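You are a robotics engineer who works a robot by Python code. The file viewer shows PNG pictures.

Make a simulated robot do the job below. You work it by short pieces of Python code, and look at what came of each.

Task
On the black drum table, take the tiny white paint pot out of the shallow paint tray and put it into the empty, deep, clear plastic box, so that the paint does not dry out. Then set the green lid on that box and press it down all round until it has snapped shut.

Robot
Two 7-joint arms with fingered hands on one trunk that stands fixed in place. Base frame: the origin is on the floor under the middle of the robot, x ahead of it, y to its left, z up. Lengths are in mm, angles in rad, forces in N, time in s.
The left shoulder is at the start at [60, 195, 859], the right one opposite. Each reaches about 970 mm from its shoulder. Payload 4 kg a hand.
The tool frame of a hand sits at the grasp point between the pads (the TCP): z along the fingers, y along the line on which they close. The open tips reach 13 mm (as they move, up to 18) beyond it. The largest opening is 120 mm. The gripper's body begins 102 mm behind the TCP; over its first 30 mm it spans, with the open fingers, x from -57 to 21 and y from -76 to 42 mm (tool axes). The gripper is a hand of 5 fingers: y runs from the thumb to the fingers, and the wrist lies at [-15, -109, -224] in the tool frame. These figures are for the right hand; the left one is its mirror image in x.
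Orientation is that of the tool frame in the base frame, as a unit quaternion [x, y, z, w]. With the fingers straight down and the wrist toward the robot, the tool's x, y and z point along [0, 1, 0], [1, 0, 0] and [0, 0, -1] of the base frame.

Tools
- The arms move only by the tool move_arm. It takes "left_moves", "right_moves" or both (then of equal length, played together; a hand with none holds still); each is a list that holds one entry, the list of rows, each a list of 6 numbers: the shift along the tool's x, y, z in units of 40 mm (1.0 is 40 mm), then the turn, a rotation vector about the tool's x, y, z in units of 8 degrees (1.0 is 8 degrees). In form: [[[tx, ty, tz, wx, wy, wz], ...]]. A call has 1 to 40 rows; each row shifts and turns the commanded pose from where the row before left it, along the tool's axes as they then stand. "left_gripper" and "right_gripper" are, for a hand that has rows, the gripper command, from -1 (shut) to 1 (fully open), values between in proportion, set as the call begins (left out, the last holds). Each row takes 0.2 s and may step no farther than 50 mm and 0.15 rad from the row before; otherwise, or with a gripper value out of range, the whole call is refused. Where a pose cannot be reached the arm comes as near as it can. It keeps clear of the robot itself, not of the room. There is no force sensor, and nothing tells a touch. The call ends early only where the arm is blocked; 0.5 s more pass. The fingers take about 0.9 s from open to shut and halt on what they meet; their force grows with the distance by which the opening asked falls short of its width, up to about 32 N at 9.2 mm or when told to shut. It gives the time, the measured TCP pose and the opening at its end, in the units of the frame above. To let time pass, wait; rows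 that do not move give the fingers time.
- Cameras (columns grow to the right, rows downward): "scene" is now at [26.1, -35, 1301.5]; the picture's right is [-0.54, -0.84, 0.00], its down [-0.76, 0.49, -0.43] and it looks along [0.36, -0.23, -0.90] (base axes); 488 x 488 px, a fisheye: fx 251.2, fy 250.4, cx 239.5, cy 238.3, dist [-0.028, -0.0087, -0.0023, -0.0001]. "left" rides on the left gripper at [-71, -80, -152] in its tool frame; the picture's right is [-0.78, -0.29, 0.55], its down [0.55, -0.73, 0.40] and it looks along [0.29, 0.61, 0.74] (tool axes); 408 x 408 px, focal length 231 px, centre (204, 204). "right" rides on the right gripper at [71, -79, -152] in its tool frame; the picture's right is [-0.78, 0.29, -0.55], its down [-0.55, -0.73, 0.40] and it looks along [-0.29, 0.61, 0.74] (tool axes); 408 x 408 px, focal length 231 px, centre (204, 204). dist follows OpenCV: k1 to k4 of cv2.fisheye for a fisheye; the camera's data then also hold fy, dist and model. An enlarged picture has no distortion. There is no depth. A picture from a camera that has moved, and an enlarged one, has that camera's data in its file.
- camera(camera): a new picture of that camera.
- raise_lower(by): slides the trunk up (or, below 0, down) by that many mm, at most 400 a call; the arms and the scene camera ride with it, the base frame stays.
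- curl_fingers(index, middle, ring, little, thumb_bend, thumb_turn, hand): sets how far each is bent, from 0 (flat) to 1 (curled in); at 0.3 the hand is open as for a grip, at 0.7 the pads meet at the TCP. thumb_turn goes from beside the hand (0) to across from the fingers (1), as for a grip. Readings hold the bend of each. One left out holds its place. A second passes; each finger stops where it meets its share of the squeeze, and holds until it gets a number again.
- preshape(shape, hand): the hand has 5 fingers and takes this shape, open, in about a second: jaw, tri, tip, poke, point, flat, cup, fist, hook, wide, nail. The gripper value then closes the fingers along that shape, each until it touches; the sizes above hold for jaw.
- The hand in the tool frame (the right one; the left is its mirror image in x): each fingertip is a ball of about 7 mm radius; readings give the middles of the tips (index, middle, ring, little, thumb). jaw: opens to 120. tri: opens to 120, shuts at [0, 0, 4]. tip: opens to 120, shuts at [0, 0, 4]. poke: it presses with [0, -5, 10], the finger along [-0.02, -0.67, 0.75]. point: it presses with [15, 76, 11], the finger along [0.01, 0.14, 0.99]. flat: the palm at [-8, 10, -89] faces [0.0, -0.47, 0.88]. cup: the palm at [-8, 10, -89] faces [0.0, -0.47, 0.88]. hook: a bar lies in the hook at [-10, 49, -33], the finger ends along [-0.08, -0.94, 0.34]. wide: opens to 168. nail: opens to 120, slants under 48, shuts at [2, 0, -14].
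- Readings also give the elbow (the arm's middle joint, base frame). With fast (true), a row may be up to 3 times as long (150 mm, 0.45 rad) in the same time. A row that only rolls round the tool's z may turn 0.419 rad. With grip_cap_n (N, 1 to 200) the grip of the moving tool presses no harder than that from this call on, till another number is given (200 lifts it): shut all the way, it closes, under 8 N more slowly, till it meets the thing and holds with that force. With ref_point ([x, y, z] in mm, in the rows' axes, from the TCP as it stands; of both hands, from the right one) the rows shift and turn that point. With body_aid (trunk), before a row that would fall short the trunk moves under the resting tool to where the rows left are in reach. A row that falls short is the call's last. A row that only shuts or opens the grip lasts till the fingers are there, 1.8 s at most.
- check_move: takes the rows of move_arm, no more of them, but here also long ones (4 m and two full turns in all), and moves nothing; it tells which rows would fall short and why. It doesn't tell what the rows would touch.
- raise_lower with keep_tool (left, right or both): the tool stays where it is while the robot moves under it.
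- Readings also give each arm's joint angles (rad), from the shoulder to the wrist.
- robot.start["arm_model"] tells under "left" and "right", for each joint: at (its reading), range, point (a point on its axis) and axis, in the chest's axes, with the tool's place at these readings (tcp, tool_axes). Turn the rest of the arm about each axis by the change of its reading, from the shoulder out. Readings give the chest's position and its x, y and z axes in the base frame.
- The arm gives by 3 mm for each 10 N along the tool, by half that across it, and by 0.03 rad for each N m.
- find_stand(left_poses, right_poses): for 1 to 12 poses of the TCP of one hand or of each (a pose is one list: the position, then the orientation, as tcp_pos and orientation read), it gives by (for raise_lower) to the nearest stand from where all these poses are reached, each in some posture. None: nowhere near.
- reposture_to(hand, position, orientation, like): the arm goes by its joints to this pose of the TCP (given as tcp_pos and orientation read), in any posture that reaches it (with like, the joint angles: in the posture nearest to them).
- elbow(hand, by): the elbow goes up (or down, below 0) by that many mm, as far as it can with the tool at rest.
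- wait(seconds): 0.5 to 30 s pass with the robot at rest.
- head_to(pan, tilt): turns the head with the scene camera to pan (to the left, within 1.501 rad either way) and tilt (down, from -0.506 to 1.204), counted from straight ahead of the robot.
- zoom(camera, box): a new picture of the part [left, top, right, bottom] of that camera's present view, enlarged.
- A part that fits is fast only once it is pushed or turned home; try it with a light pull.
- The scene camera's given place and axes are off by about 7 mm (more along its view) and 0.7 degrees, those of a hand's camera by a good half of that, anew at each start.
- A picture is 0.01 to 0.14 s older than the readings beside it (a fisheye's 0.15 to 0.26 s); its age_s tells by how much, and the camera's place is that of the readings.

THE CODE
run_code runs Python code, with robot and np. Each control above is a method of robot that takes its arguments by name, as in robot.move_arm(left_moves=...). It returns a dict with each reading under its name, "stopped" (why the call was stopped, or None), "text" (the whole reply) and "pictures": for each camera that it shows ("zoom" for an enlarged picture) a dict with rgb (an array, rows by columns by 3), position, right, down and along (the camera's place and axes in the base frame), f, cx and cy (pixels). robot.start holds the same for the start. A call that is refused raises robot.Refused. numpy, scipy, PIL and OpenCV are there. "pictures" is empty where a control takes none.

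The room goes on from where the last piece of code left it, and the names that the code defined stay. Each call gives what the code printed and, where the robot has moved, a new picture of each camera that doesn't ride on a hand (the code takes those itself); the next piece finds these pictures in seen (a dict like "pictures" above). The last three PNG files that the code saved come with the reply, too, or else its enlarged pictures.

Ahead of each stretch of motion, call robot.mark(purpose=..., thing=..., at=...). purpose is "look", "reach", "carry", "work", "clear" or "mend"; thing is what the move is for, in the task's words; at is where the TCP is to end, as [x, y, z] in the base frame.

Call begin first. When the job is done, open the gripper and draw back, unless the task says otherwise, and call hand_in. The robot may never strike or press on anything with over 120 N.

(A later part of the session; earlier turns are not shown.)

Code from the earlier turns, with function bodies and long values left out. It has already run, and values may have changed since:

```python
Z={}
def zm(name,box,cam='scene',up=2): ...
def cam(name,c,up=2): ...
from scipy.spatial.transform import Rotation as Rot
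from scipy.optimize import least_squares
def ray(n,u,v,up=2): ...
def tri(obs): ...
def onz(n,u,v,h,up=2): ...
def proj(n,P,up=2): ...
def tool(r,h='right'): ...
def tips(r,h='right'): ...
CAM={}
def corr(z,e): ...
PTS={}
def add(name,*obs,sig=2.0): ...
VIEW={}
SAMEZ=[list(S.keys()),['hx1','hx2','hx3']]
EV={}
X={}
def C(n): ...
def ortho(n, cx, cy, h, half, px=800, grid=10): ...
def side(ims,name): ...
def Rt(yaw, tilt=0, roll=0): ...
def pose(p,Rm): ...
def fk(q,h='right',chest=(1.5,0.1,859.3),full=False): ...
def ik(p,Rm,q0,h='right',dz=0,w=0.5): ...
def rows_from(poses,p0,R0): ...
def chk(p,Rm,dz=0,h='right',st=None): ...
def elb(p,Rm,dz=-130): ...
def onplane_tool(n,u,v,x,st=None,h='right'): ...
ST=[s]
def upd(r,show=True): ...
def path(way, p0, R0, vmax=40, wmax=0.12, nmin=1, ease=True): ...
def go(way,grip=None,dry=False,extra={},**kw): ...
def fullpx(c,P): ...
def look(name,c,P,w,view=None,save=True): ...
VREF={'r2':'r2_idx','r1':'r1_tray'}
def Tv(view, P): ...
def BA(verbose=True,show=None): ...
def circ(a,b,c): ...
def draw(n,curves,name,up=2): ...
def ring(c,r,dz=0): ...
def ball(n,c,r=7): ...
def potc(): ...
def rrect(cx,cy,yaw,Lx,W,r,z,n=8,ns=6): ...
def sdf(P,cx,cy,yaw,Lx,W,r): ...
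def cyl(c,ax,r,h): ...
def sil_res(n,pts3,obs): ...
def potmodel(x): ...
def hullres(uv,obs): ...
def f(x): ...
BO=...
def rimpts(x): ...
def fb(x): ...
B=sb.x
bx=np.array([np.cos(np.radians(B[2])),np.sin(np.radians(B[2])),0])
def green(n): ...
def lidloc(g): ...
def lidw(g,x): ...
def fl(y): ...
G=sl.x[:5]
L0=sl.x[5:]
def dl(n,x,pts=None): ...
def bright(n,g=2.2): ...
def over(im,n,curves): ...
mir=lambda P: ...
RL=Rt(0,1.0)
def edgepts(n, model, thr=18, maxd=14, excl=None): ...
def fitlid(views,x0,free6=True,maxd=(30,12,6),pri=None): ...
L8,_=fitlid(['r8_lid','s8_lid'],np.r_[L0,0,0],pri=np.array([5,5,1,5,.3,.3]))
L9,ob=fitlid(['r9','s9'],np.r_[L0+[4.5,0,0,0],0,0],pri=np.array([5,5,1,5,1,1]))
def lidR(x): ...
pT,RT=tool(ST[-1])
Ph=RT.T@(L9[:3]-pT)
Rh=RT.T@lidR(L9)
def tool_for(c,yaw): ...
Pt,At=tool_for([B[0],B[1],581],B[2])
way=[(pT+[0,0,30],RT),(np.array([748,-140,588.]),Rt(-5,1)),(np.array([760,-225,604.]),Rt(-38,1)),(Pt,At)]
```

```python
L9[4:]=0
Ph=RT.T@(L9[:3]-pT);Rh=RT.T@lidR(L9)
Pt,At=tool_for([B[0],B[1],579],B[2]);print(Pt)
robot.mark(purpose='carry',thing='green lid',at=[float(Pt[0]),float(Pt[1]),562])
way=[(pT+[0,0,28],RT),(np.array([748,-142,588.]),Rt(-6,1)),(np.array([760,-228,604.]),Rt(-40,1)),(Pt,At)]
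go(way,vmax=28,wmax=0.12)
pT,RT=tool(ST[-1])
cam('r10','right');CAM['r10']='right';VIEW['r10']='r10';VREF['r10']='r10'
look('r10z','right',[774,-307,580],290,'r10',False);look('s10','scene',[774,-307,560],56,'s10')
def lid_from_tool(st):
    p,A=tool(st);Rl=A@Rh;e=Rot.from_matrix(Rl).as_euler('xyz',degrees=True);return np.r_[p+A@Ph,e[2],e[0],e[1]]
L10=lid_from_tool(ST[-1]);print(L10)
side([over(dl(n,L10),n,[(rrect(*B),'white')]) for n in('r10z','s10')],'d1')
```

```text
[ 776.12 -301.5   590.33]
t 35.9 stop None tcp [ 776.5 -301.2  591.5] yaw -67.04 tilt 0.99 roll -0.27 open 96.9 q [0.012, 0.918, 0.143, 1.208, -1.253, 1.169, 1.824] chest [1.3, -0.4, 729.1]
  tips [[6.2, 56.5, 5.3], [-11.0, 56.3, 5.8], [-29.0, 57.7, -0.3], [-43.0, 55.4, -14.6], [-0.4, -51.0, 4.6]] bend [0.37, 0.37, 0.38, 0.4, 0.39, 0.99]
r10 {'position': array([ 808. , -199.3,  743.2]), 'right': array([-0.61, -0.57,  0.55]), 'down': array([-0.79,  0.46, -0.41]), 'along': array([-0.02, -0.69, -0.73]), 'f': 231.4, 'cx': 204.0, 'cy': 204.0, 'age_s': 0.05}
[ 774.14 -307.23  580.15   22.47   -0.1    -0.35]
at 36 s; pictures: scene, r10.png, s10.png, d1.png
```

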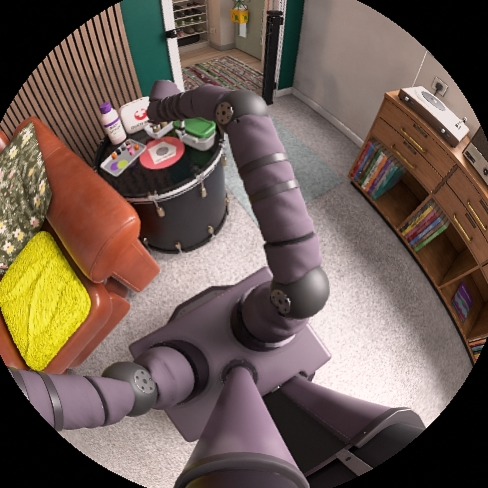

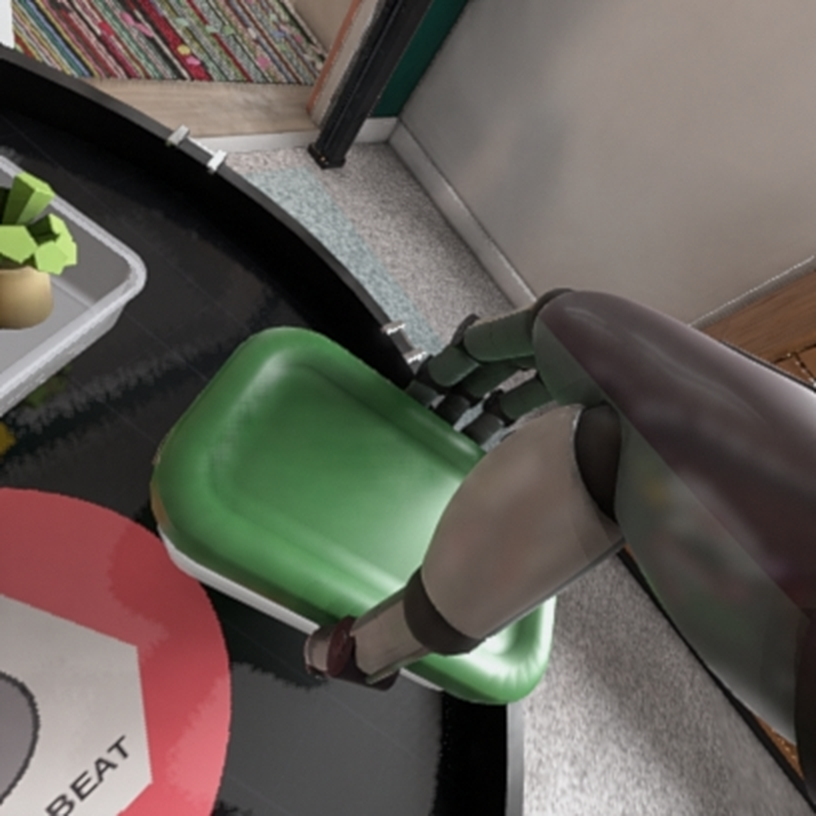

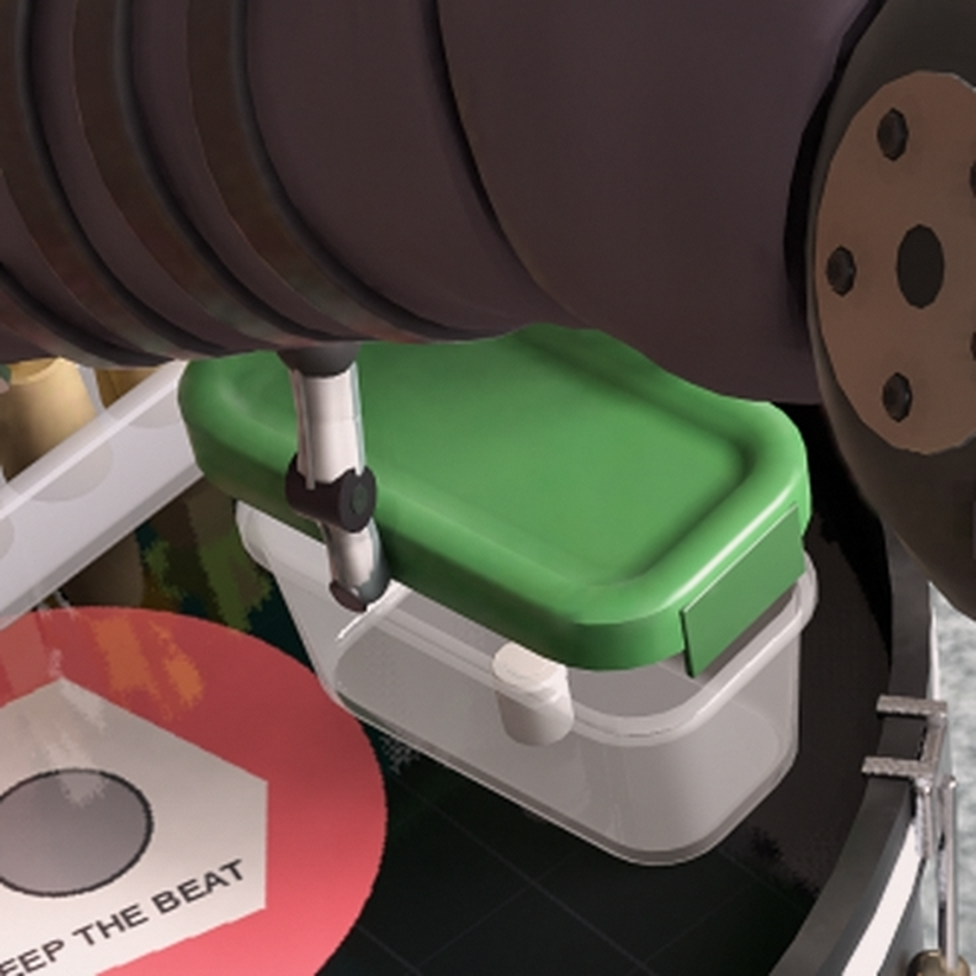

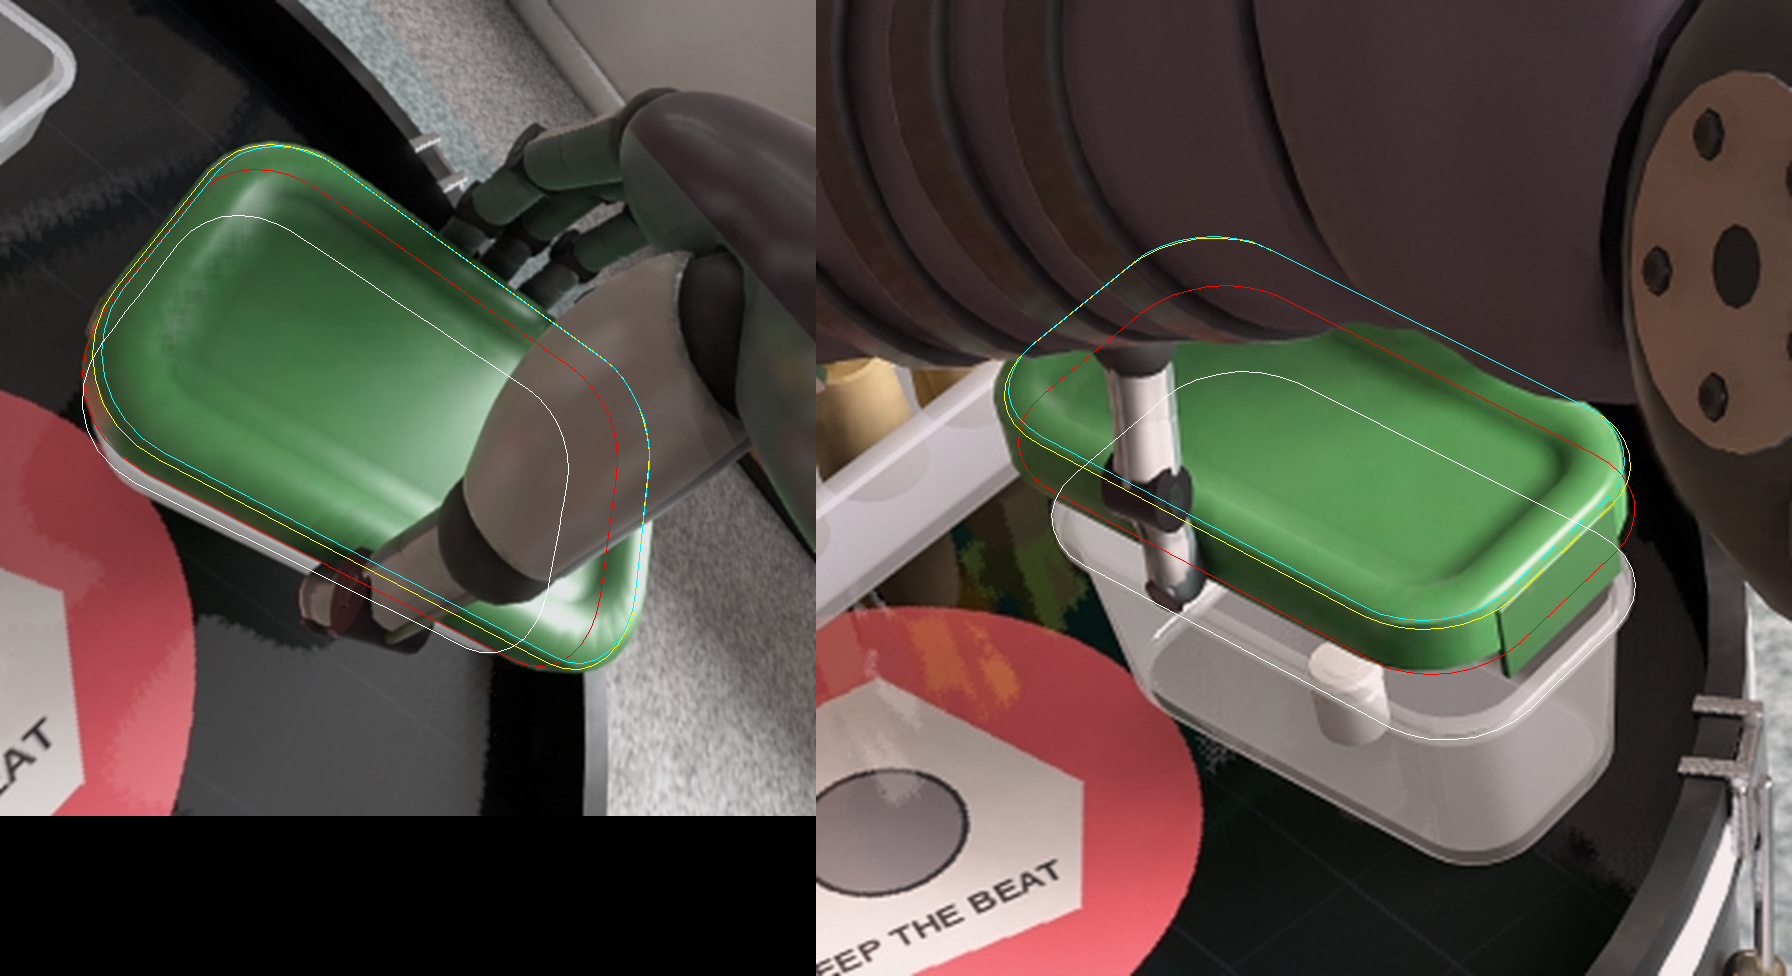

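```python
robot_z=robot.zoom(camera='right',box=[0,235,173,408])['pictures']['zoom'];Z['r10a']=robot_z;CAM['r10a']='right';VIEW['r10a']='r10'
robot_z=robot.zoom(camera='right',box=[60,40,230,210])['pictures']['zoom'];Z['r10b']=robot_z;CAM['r10b']='right';VIEW['r10b']='r10'
look('s10a','scene',[720,-330,560],42,'s10',False)
look('s10b','scene',[800,-170,498],44,'s10',False)
side([draw(n,[],None) for n in('r10a','r10b')],'d1');draw('s10a',[],'d2');draw('s10b',[],'d3')
for k in('hx1','hx3','cl3','cl4'):print(k,X[k],proj(C('r10a'),X[k]),proj(C('r10b'),X[k]),proj(C('s10b'),X[k]),proj(C('s10a'),X[k]))
```

```text
hx1 [ 867.4  -189.58  497.83] [[-175.49  226.58]] [[-466.71 1166.61]] [[485.56 346.29]] [[-190.84  595.69]]
hx3 [ 795.96 -222.53  497.83] [[309.51 412.16]] [[  26.91 1355.49]] [[716.39 462.69]] [[ 39.99 712.09]]
cl3 [ 677.97 -359.54  526.86] [[1159.11  335.07]] [[ 891.61 1277.02]] [[1391.13  445.54]] [[714.73 694.94]]
cl4 [ 700.81 -377.09  522.68] [[1125.01  217.25]] [[ 856.9  1157.11]] [[1406.15  376.72]] [[729.75 626.12]]
at 36 s; pictures: d1.png, d2.png, d3.png
```

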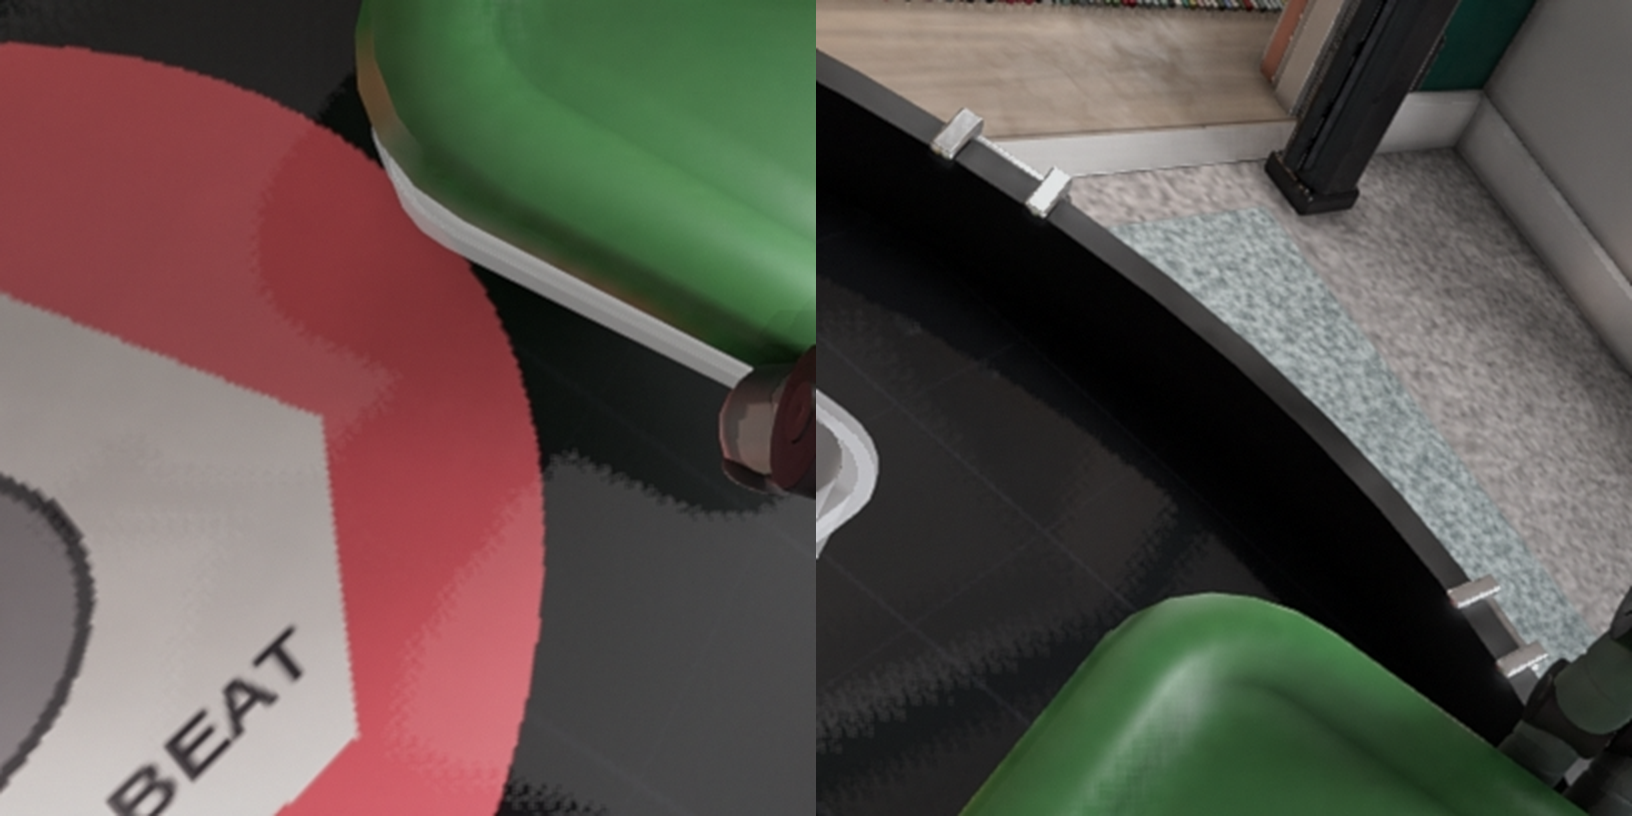

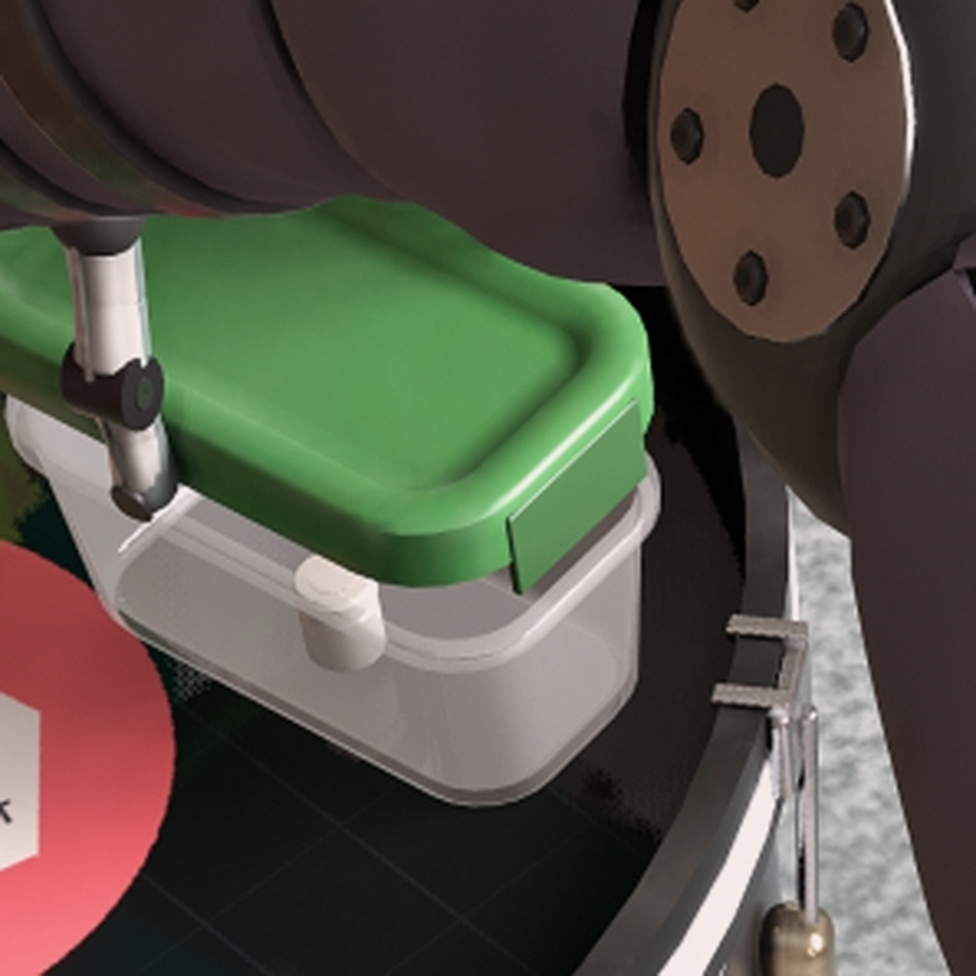

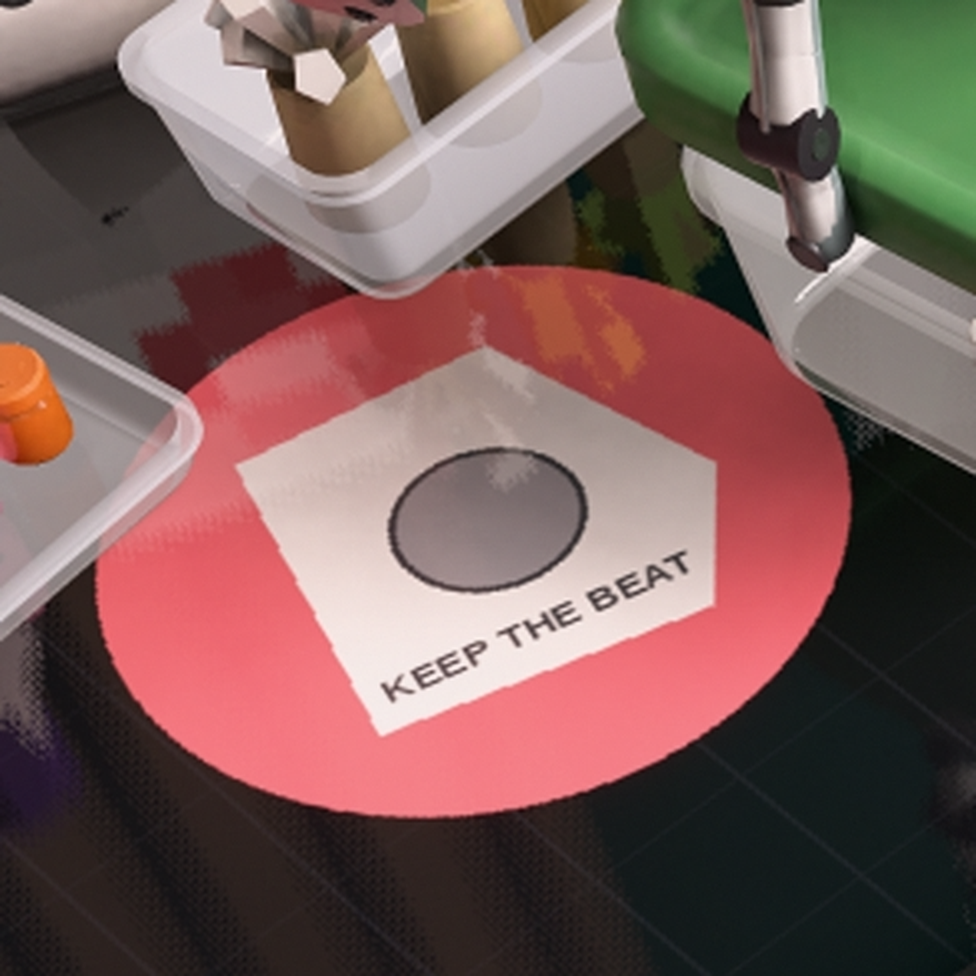

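```python
add('hx3',('r10a',323,416),('s10b',717,463));add('hx4',('r10a',359,737),('s10b',715,604));add('hx1',('s10b',486,346));add('hx2',('s10b',236,465))
add('cA1',('r10b',637,598,3),('box0',735,205,3),('s1_box',793,187,3),('r6_box',775,527,3));add('cA2',('r10b',686,668,3),('box0',770,255,3),('s1_box',831,240,3),('r6_box',749,580,3))
add('cl3',('s10a',715,693,3));add('cl4',('s10a',729,625,3))
SAMEZ[1].append('hx4')
add('hx2',('r8_lid',537,121));add('hx1',('r8_lid',702,225,3))
for k,uv in dict(o1=(104,82),br=(565,303),pA=(485,389),pB=(409,503),o2=(578,547)).items():add(k,('r8_tray',*uv,3))
BA()
BO['r10a']=[(374,135),(385,170),(405,212),(440,243),(520,280),(620,330),(730,385)]
BO['s10']=[(236,520),(243,550),(262,568),(817,590),(808,620),(740,693),(700,729),(640,745),(590,735)]
BO['s10a']=[(6,415),(14,448),(35,470),(660,495),(650,530),(570,612),(520,656),(462,672),(400,660)]
sb=least_squares(fb,B,loss='soft_l1',f_scale=2);B=sb.x;print(B,np.abs(sb.fun).mean())
for n in BO:print(n,hullres(proj(C(n),rimpts(B)),BO[n]).round(0))
```

```text
scene [ -0.72  -6.82 -17.07] [ 0.29 -0.08 -0.07]
right [ 3.52 -1.18 -1.94] [-0.09 -0.09 -0.12]
left [-0.92  3.07  1.26] [ 0.01 -0.03  0.32]
l0 [0.03 0.35 0.14] [-0.09  0.    0.09]
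l1 [-0.06 -0.13 -0.08] [ 0.06 -0.01 -0.02]
l3 [-0.01 -0.06 -0.02] [0.03 0.   0.01]
r0 [-0.29  0.2  -0.44] [-0.02  0.02  0.07]
r1 [-0.01  0.02 -0.13] [ 0.05 -0.02 -0.05]
r10 [-0.51 -0.08 -0.17] [ 0.   -0.09  0.04]
r2 [ 0.26 -0.24  0.57] [ 0.02  0.01 -0.01]
r3 [-0.44  0.44 -0.33] [-0.06 -0.09 -0.05]
r4 [0. 0. 0.] [ 0. -0.  0.]
r5 [ 0. -0. -0.] [-0.  0. -0.]
r6 [ 0.1  -0.19 -0.05] [ 0.02  0.02 -0.01]
r7 [-0. -0.  0.] [ 0.  0. -0.]
r8 [0.2  0.06 0.11] [-0.02  0.07  0.01]
r9 [-0. -0.  0.] [ 0. -0.  0.]
s0 [-0.03 -0.17 -0.02] [ 0.01 -0.02 -0.  ]
s1 [-0.03  0.02  0.02] [ 0.    0.02 -0.05]
s10 [ 0.02  0.06 -0.03] [-0.01 -0.01  0.03]
s2 [-0.  0. -0.] [-0.  0. -0.]
s6 [ 0.03 -0.02 -0.01] [0.02 0.   0.02]
s8 [-0. -0.  0.] [0. 0. 0.]
  out o1 r2_tray [ 5.29 -1.04]
  out o1 l2 [-1.08  4.3 ]
  out gy r2_tray [3.   1.14]
  out gy r2_idx [-3.13 -1.37]
  out gy l2 [-0.5   3.17]
  out br l2 [-0.92  3.92]
  out wh r2_tray [3.64 4.4 ]
  out kn s_lh [-6.01  0.43]
  out kn r_fing [-11.87  12.17]
  out kn r_fing [-6.31 13.05]
  out kn r_fing [-8.18 15.6 ]
  out kn r2_idx [  7.78 -19.66]
  out kn r2_th [  2.53 -13.1 ]
o1 [913.58  27.29 523.99] [0.85 0.49 0.91]
bk [925.02   1.51 523.82] [0.86 0.5  0.92]
gy [936.44 -24.15 523.85] [0.89 0.53 0.93]
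br [946.69 -50.24 523.76] [0.92 0.56 0.94]
wh [902.32 -21.76 523.87] [0.84 0.5  0.94]
pA [911.84 -48.21 523.88] [0.95 0.55 0.95]
pB [877.09 -49.33 523.94] [0.82 0.51 0.94]
o2 [893.94 -75.81 523.67] [0.83 0.53 0.93]
hx1 [ 866.21 -189.45  498.71] [0.9  0.61 0.97]
hx2 [ 861.66 -116.55  498.62] [0.87 0.58 0.95]
hx3 [ 794.82 -222.44  498.71] [0.71 0.58 0.96]
ptop [ 774.95 -301.87  589.91] [2.51 0.84 2.82]
hx4 [ 749.87 -199.88  498.78] [0.75 0.63 0.96]
cA1 [ 854.02 -430.53  530.94] [1.38 1.23 1.58]
cA2 [ 829.81 -428.51  531.07] [1.26 1.18 1.51]
[ 772.99 -307.19   22.84  164.94   93.79   29.13  555.87] 2.210846207729355
box0 [-1.  1.  1.  0.  3.  2.  1.  2.  0. -3. -2. -2.]
r_box [ 2. -2. -4.  2.  1.  2.  2. -2. -3. -3. -0.  0. -5. -0.  2. -0.]
s1_box [ 1.  0.  2.  3.  1. -4. -3. -3.  2.  1. -1. -4.]
r6_box [ 9. -1. -5. -1.  1.  1. -0.  1. -3. -3.  2. -1. -4. -2. -2.]
s6_pot [-2. -4. -4.  2.  7.  4. -0.  1.  2. -3.]
r10a [-4. -3.  4.  5.  1.  2.  3.]
s10 [-0.  3.  1. -1.  0.  4.  6.  4. -1.]
s10a [-2.  0.  1. -1.  1.  2.  6.  6.  1.]
at 36 s; pictures: none, as the robot has not moved
```

```python
from scipy.spatial import ConvexHull
from scipy.ndimage import map_coordinates
def snap(n,model,w=9,step=14,mode='green',mask=None):
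    uv=proj(C(n),model);h=uv[ConvexHull(uv).vertices];h=np.vstack([h,h[:1]])
    sl_=np.r_[0,np.cumsum(np.linalg.norm(np.diff(h,axis=0),axis=1))];t=np.arange(0,sl_[-1],step)
    g=lambda t:np.stack([np.interp(t%sl_[-1],sl_,h[:,i]) for i in(0,1)],1)
    P=g(t);T=g(t+5)-g(t-5);T/=np.linalg.norm(T,axis=1)[:,None];Nn=np.stack([T[:,1],-T[:,0]],1)
    img=Z[n]['rgb'].astype(float);N=img.shape[0]*2;out=[]
    o=np.arange(-w-6,w+6.1,0.5)
    for p,tt,nn in zip(P,T,Nn):
        if p.min()<w+8 or p.max()>N-w-8:continue
        pr=0
        for k in(-4,-2,0,2,4):
            q=(p+k*tt+o[:,None]*nn)/2-0.5
            pr=pr+np.stack([map_coordinates(img[...,c],[q[:,1],q[:,0]],order=1) for c in range(3)],1)/5
        gr=np.linalg.norm(pr[4:]-pr[:-4],axis=1);oo=o[2:-2];gr[np.abs(oo)>w]=0
        i=gr.argmax();ins=pr[max(i-8,0)];outs=pr[min(i+12,len(pr)-1)]
        isg=lambda c:c[1]-max(c[0],c[2])>0.16*c[1] and c[1]>40
        if gr[i]<12:continue
        if mode=='green' and(not isg(ins) or isg(outs)):continue
        out.append(p+oo[i]*nn)
    return np.array(out)
def lidloc(g):
    Lx,W,r,H,e=g[:5];ez=g[5] if len(g)>5 else e
    out=[rrect(0,0,0,Lx,W,r,0,n=9,ns=0)]
    for a in np.linspace(0,np.pi/2,6):
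        o=e*(np.cos(a)-1);out.append(rrect(0,0,0,Lx+2*o,W+2*o,r+o,H-ez+ez*np.sin(a),n=9,ns=0))
    return out
def rimpts(x):
    hb=x[7] if len(x)>7 else 1.5
    out=[]
    for a in np.linspace(-np.pi/2,np.pi/2,7):
        o=2*(np.cos(a)-1);out.append(rrect(x[0],x[1],x[2],x[3]+2*o,x[4]+2*o,x[5]+o,x[6]+hb*np.sin(a),n=10,ns=0))
    return np.vstack(out)
V0=['lid0','r_lid','s1_lid','r1_lid','r6_lid','r8_lid','s8_lid'];V1=['r10z','r10a','r10b','s10','s10a','s10b']
G=np.r_[G[:5],G[4]];L10=L10+np.r_[2.5*bx,0,0,0];La=np.r_[L8[:4]]
TAB=[('r6_lid',0,(175,610),(1,-1)),('r_lid',0,(546,596),(1,-1)),('r1_lid',0,(523,522),(1,-1)),('r6_lid',0,(187,570),(1,1)),('r_lid',0,(560,562),(1,1)),('r1_lid',0,(542,480),(1,1)),('r6_lid',0,(399,465),(-1,1)),
     ('s10a',1,(522,594),(1,-1)),('s10a',1,(511,518),(1,1)),('s10a',1,(638,401),(-1,1)),('s10a',1,(647,474),(-1,-1))]
def tabp(tb,x,sg):
    p=np.array([-tb[0],sg[0]*tb[1],tb[2] if sg[1]>0 else tb[3]]);x=np.r_[x,0,0][:6];return x[:3]+lidR(x)@p
tb=np.array([85.5,25,10.5,-8.5]);B=np.r_[B[:7],2]
for it in range(3):
    O0={n:snap(n,np.vstack(lidw(G,La)),w=9 if it==0 else 5) for n in V0};O1={n:snap(n,np.vstack(lidw(G,L10)),w=9 if it==0 else 5) for n in V1}
    def fj(y):
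        g=y[:6];a=y[6:10];b=y[10:16];t=y[16:20]
        m0=np.vstack(lidw(g,a));m1=np.vstack(lidw(g,b))
        r=[hullres(proj(C(n),m0),O0[n]) for n in V0 if len(O0[n])]+[hullres(proj(C(n),m1),O1[n]) for n in V1 if len(O1[n])]
        r+=[(proj(C(n),tabp(t,b if k else a,sg))[0]-uv) for n,k,uv,sg in TAB]
        return np.concatenate(r+[[(g[4]-g[5])*.3]])
    so=least_squares(fj,np.r_[G,La,L10,tb],loss='cauchy',f_scale=2,max_nfev=25);y=so.x;G,La,L10,tb=y[:6],y[6:10],y[10:16],y[16:20]
print('G',G,'La',La,'L10',L10,'tab',tb,np.median(np.abs(so.fun)))
sb=least_squares(fb,B,loss='soft_l1',f_scale=2);B=sb.x;print(B,np.abs(sb.fun).mean())
bx=np.array([np.cos(np.radians(B[2])),np.sin(np.radians(B[2])),0]);by=np.array([-bx[1],bx[0],0]);Bc=np.array([B[0],B[1],0])
print('lid-box along',(L10[:3]-Bc)@bx,'across',(L10[:3]-Bc)@by,'yaw',L10[3]-B[2])
side([over(dl(n,L10,O1[n]),n,[(rrect(*B[:7]),'white')]) for n in('r10z','s10')],'d1')
side([over(dl(n,L10,O1[n]),n,[(rrect(*B[:7]),'blue')]) for n in('r10a','s10a')],'d2')
```

```text
G [170.59  97.89  30.19  17.92   8.58   3.79] La [ 745.36 -130.28  508.41   89.91] L10 [ 774.76 -306.1   581.32   21.88   -1.44    0.3 ] tab [84.93 24.56 10.74 -9.77] 0.9938438300351322
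[ 772.04 -306.95   23.25  162.94   92.12   27.26  556.31    3.47] 1.7669949664914524
lid-box along 2.8374943151919476 across -0.2945383577841179 yaw -1.3790072474364763
at 36 s; pictures: d1.png, d2.png
```

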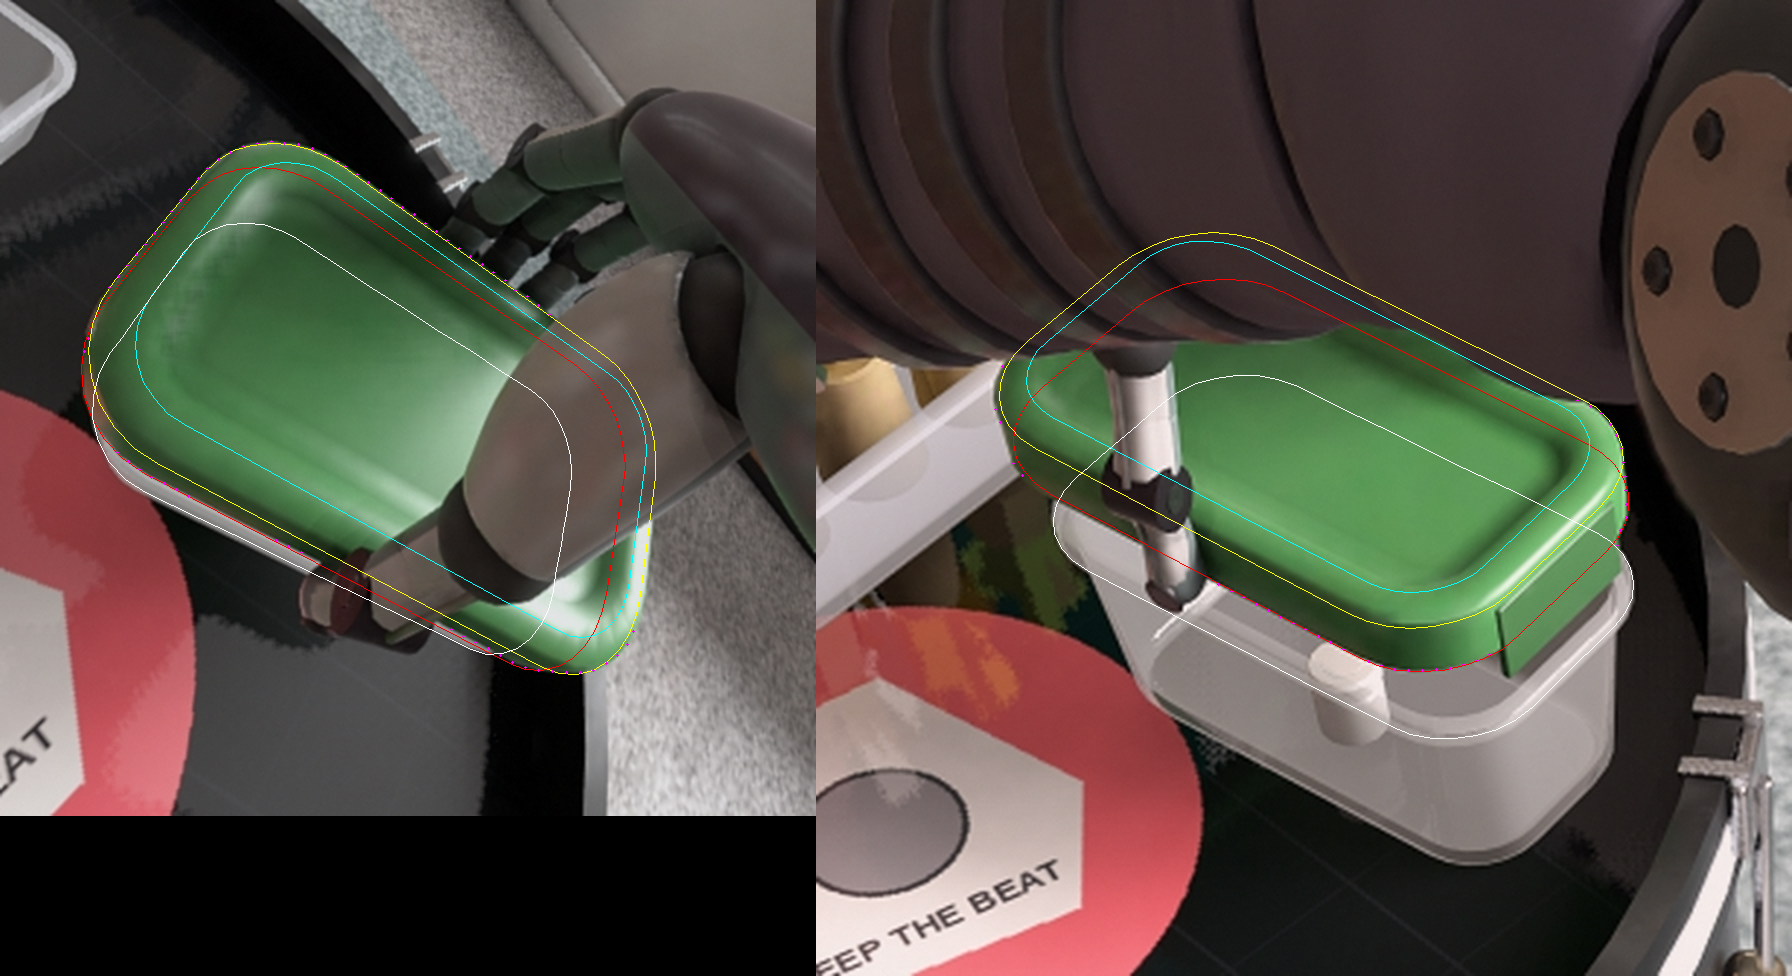

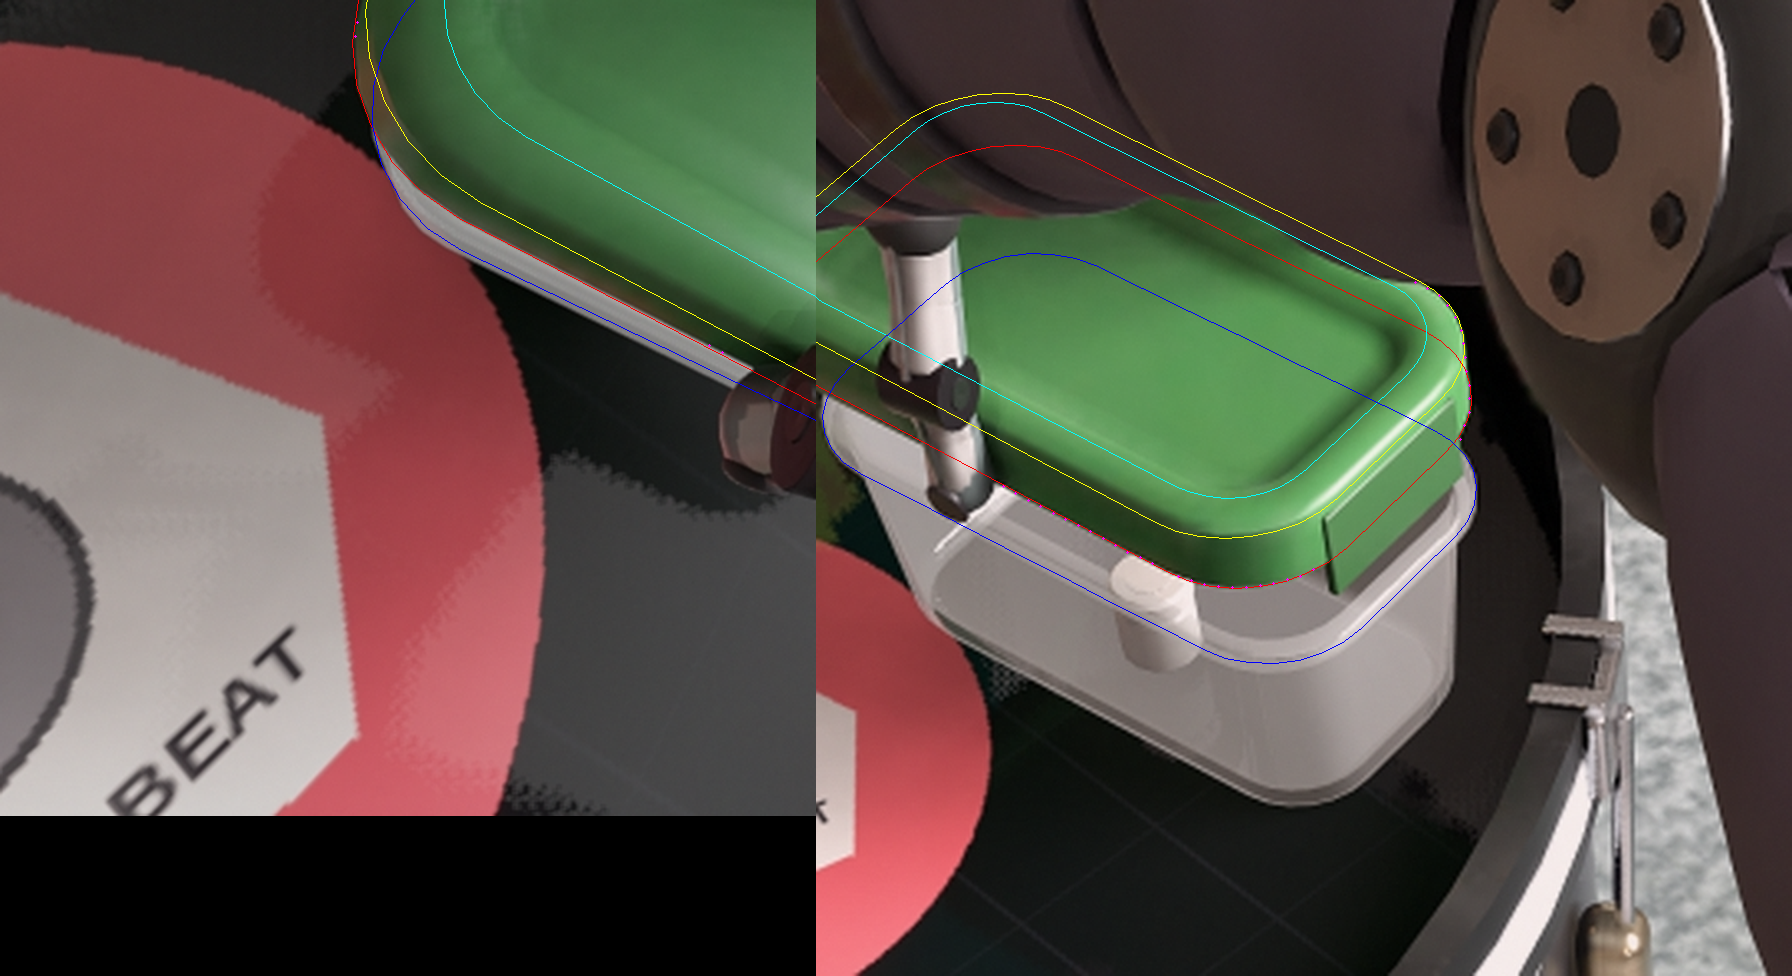

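```python
def edge(n,a,b,w=7,N=25,sign=0):
    a=np.array(a,float);b=np.array(b,float);T=(b-a)/np.linalg.norm(b-a);nn=np.array([T[1],-T[0]]);img=Z[n]['rgb'].astype(float);o=np.arange(-w-2,w+2.1,.25);out=[]
    for f_ in np.linspace(0,1,N):
        p=a+(b-a)*f_;pr=0
        for k in(-6,-3,0,3,6):
            q=(p+k*T+o[:,None]*nn)/2-.5;pr=pr+np.stack([map_coordinates(img[...,c],[q[:,1],q[:,0]],order=3,prefilter=False) for c in range(3)],1)/5
        g=np.linalg.norm(pr[8:]-pr[:-8],axis=1);out.append(p+o[4:-4][g.argmax()]*nn)
    return np.array(out)
def head(n,a,b,z,**k):
    e=edge(n,a,b,**k);P=np.array([onz(C(n),u,v,z) for u,v in e]);al=(P-Bc)@bx;ac=(P-Bc)@by
    if np.ptp(al)>np.ptp(ac):
        f=least_squares(lambda c:np.polyval(c,al)-ac,[0,ac.mean()],loss='cauchy',f_scale=.2);print(n,'long yaw %.2f off %.2f'%(B[2]+np.degrees(f.x[0]),np.polyval(f.x,al.mean())),'range',al.min().round(),al.max().round(),'rms %.2f'%np.median(np.abs(f.fun)))
    else:
        f=least_squares(lambda c:np.polyval(c,ac)-al,[0,al.mean()],loss='cauchy',f_scale=.2);print(n,'short yaw %.2f off %.2f'%(B[2]-np.degrees(f.x[0]),np.polyval(f.x,ac.mean())),'rms %.2f'%np.median(np.abs(f.fun)))
print('box')
head('r10a',(470,257),(725,383),556.3)
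head('r_box',(625,290),(632,640),557.5)
head('box0',(450,294),(740,446),557.5)
head('s1_box',(470,272),(790,430),557.5)
head('r6_box',(150,528),(280,285),556.3)
head('r6_box',(570,545),(540,700),557)
head('s10a',(150,640),(420,790),499)
head('s1_box',(340,648),(610,790),499)
head('r_box',(212,330),(183,640),499)
print('lid')
head('r10a',(480,228),(740,362),581.3)
head('r10z',(345,168),(440,235),596)
head('s10',(400,585),(560,660),581.3)
head('s10a',(190,490),(370,575),581.3)
```

```text
box
r10a long yaw 22.83 off 46.91 range 6.0 53.0 rms 0.01
r_box long yaw 22.73 off -45.84 range -52.0 48.0 rms 0.05
box0 long yaw 22.54 off -45.95 range -52.0 53.0 rms 0.05
s1_box long yaw 22.69 off -45.79 range -52.0 52.0 rms 0.03
r6_box long yaw 22.77 off 45.91 range -55.0 1.0 rms 0.01
r6_box long yaw 22.80 off -46.13 range -55.0 -22.0 rms 0.02
s10a long yaw 22.73 off 34.91 range -45.0 47.0 rms 0.02
s1_box long yaw 22.81 off 34.95 range -46.0 45.0 rms 0.02
r_box long yaw 22.76 off 35.46 range -45.0 44.0 rms 0.02
lid
r10a long yaw 22.49 off 48.01 range 14.0 56.0 rms 0.01
r10z long yaw 22.57 off -51.00 range 20.0 57.0 rms 0.04
s10 long yaw 22.86 off 50.43 range -57.0 -3.0 rms 0.04
s10a long yaw 22.89 off 50.50 range -57.0 -3.0 rms 0.03
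at 36 s; pictures: none, as the robot has not moved
```

```python
def line2(n,a,b,**k):
    e=edge(n,a,b,**k);o=[]
    for z in(560,600):
        P=np.array([onz(C(n),u,v,z) for u,v in e]);o.append(np.median((P-Bc)@by-((P-Bc)@bx-20)*np.radians(22.75-B[2])))
    return (o[1]-o[0])/40,o[0]
def cross(l1,l2):
    t=(l2[1]-l1[1])/(l1[0]-l2[0]);return round(560+t,2),round(l1[1]+l1[0]*t,2)
lb_r=line2('r10a',(470,257),(725,383));lb_s=line2('s10',(390,640),(490,690),w=6);lb_s2=line2('s10a',(180,545),(290,603),w=6)
ll_r=line2('r10a',(480,228),(740,362));ll_s=line2('s10',(400,585),(560,660))
print('box',lb_r,lb_s,lb_s2,cross(lb_r,lb_s));print('lid',ll_r,ll_s,cross(ll_r,ll_s))
print('lid far r10',line2('r10z',(345,168),(440,235)))
t10=Tv('r10',tips(ST[-1]));print(t10,(t10-Bc)@by,(t10-Bc)@bx)
look('s10c','scene',t10[4],42,'s10',False)
im=over(bright('s10c',1.4),'s10c',[(ball('s10c',t10[4]),'cyan'),(lidw(G,L10)[0],'red'),(rrect(*B[:7]),'blue')])
im2=over(bright('r10a',1.4),'r10a',[(ball('r10a',t10[4]),'cyan')])
side([im,im2],'d1')
```

```text
box (np.float64(0.19805103890769563), np.float64(47.7255682045243)) (np.float64(0.7786735788789649), np.float64(49.71900228579578)) (np.float64(0.7785689092298996), np.float64(49.7849596582354)) (np.float64(556.57), np.float64(47.05))
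lid (np.float64(0.22091366280230423), np.float64(43.45263865530496)) (np.float64(0.8054434417580583), np.float64(32.85002611325341)) (np.float64(578.14), np.float64(47.46))
lid far r10 (np.float64(0.898526967684955), np.float64(-83.19047661983839))
[[ 804.89 -350.32  586.9 ]
 [ 788.98 -356.85  586.29]
 [ 772.88 -365.08  592.3 ]
 [ 758.91 -368.24  606.47]
 [ 756.88 -253.91  585.77]] [-52.82 -52.54 -53.75 -51.14  54.71] [ 13.06  -4.14 -22.18 -36.26   7.01]
at 36 s; pictures: d1.png
```

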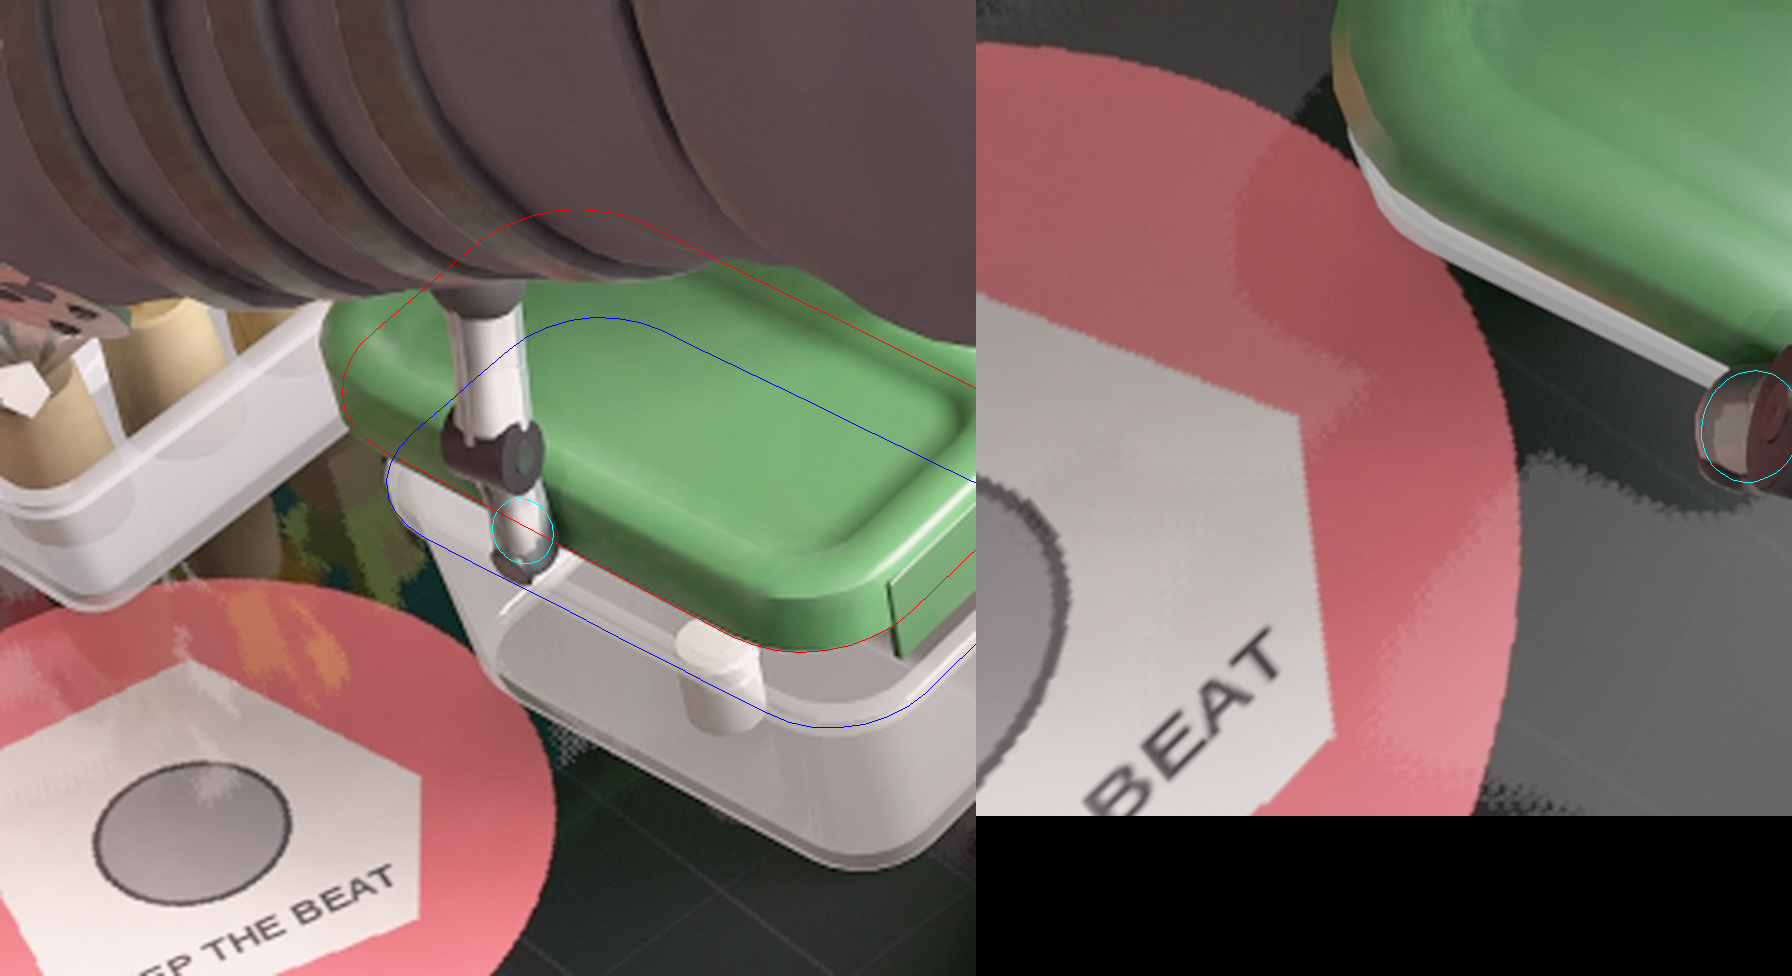

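```python
def fb2(y):
    x=np.r_[y[:2],22.75,y[2:]];return fb(x)
sb=least_squares(fb2,np.r_[B[:2],B[3:]],loss='soft_l1',f_scale=2);B=np.r_[sb.x[:2],22.75,sb.x[2:]];print(B)
bx=np.array([np.cos(np.radians(B[2])),np.sin(np.radians(B[2])),0]);by=np.array([-bx[1],bx[0],0]);Bc=np.array([B[0],B[1],0])
O1['r10a']=np.vstack([O1['r10a'],edge('r10a',(480,228),(740,362),N=15)])
O1['s10']=np.vstack([O1['s10'],edge('s10',(400,585),(560,660),N=15),edge('s10',(230,497),(285,523),N=6)])
# box-only offsets of each view, so that the lid is measured against the box
e_r=edge('r10a',(470,257),(725,383),N=12);BO['r10a']=[(374,135),(385,170),(405,212)]+[tuple(a) for a in e_r]
ev0={v:EV[v].copy() for v in('r10','s10')}
def fj(y):
    EV['r10']=ev0['r10']+y[6:12];EV['s10']=ev0['s10']+y[12:18]
    b=y[:6];m1=np.vstack(lidw(G,b))
    r=[hullres(proj(C(n),m1),O1[n]) for n in V1 if len(O1[n])]
    r+=[(proj(C(n),tabp(tb,b,sg))[0]-uv) for n,k,uv,sg in TAB if k]
    r+=[hullres(proj(C(n),rimpts(B)),BO[n]) for n in('r10a','s10','s10a')]
    for k in PTS:
        for n,u,v,sg in PTS[k]:
            if VIEW.get(n) in('r10','s10'):r.append(proj(C(n),X[k])[0]-(u,v))
    r+=[[(b[3]-22.7)*10],y[6:12]/[.5,.5,.5,.002,.002,.002],y[12:]/[.3,.3,.3,.001,.001,.001]]
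    return np.concatenate(r)
so=least_squares(fj,np.r_[L10,np.zeros(12)],loss='cauchy',f_scale=2.5,x_scale='jac');fj(so.x);L10=so.x[:6];print(L10,so.x[6:9],np.degrees(so.x[9:12]),np.median(np.abs(so.fun)))
print('lid-box along',(L10[:3]-Bc)@bx,'across',(L10[:3]-Bc)@by,'yaw',L10[3]-B[2])
for n,k,uv,sg in TAB:
    if k:print(proj(C(n),tabp(tb,L10,sg))[0]-uv)
side([over(dl(n,L10,O1[n]),n,[(rrect(*B[:7]),'blue')]) for n in('r10z','s10')],'d1')
```

```text
[ 772.36 -307.02   22.75  163.4    92.67   27.53  556.09    3.13]
[ 776.29 -306.74  579.36   22.15   -0.73    0.63] [-5.18 -0.03  2.26] [ 0.12  0.86 -0.06] 0.40248779772276677
lid-box along 3.735315732759961 across -1.2612860182512098 yaw -0.5979994603979684
[-1.15  0.74]
[-2.69  4.96]
[-0.96  0.07]
[-0.35  0.03]
at 36 s; pictures: d1.png
```

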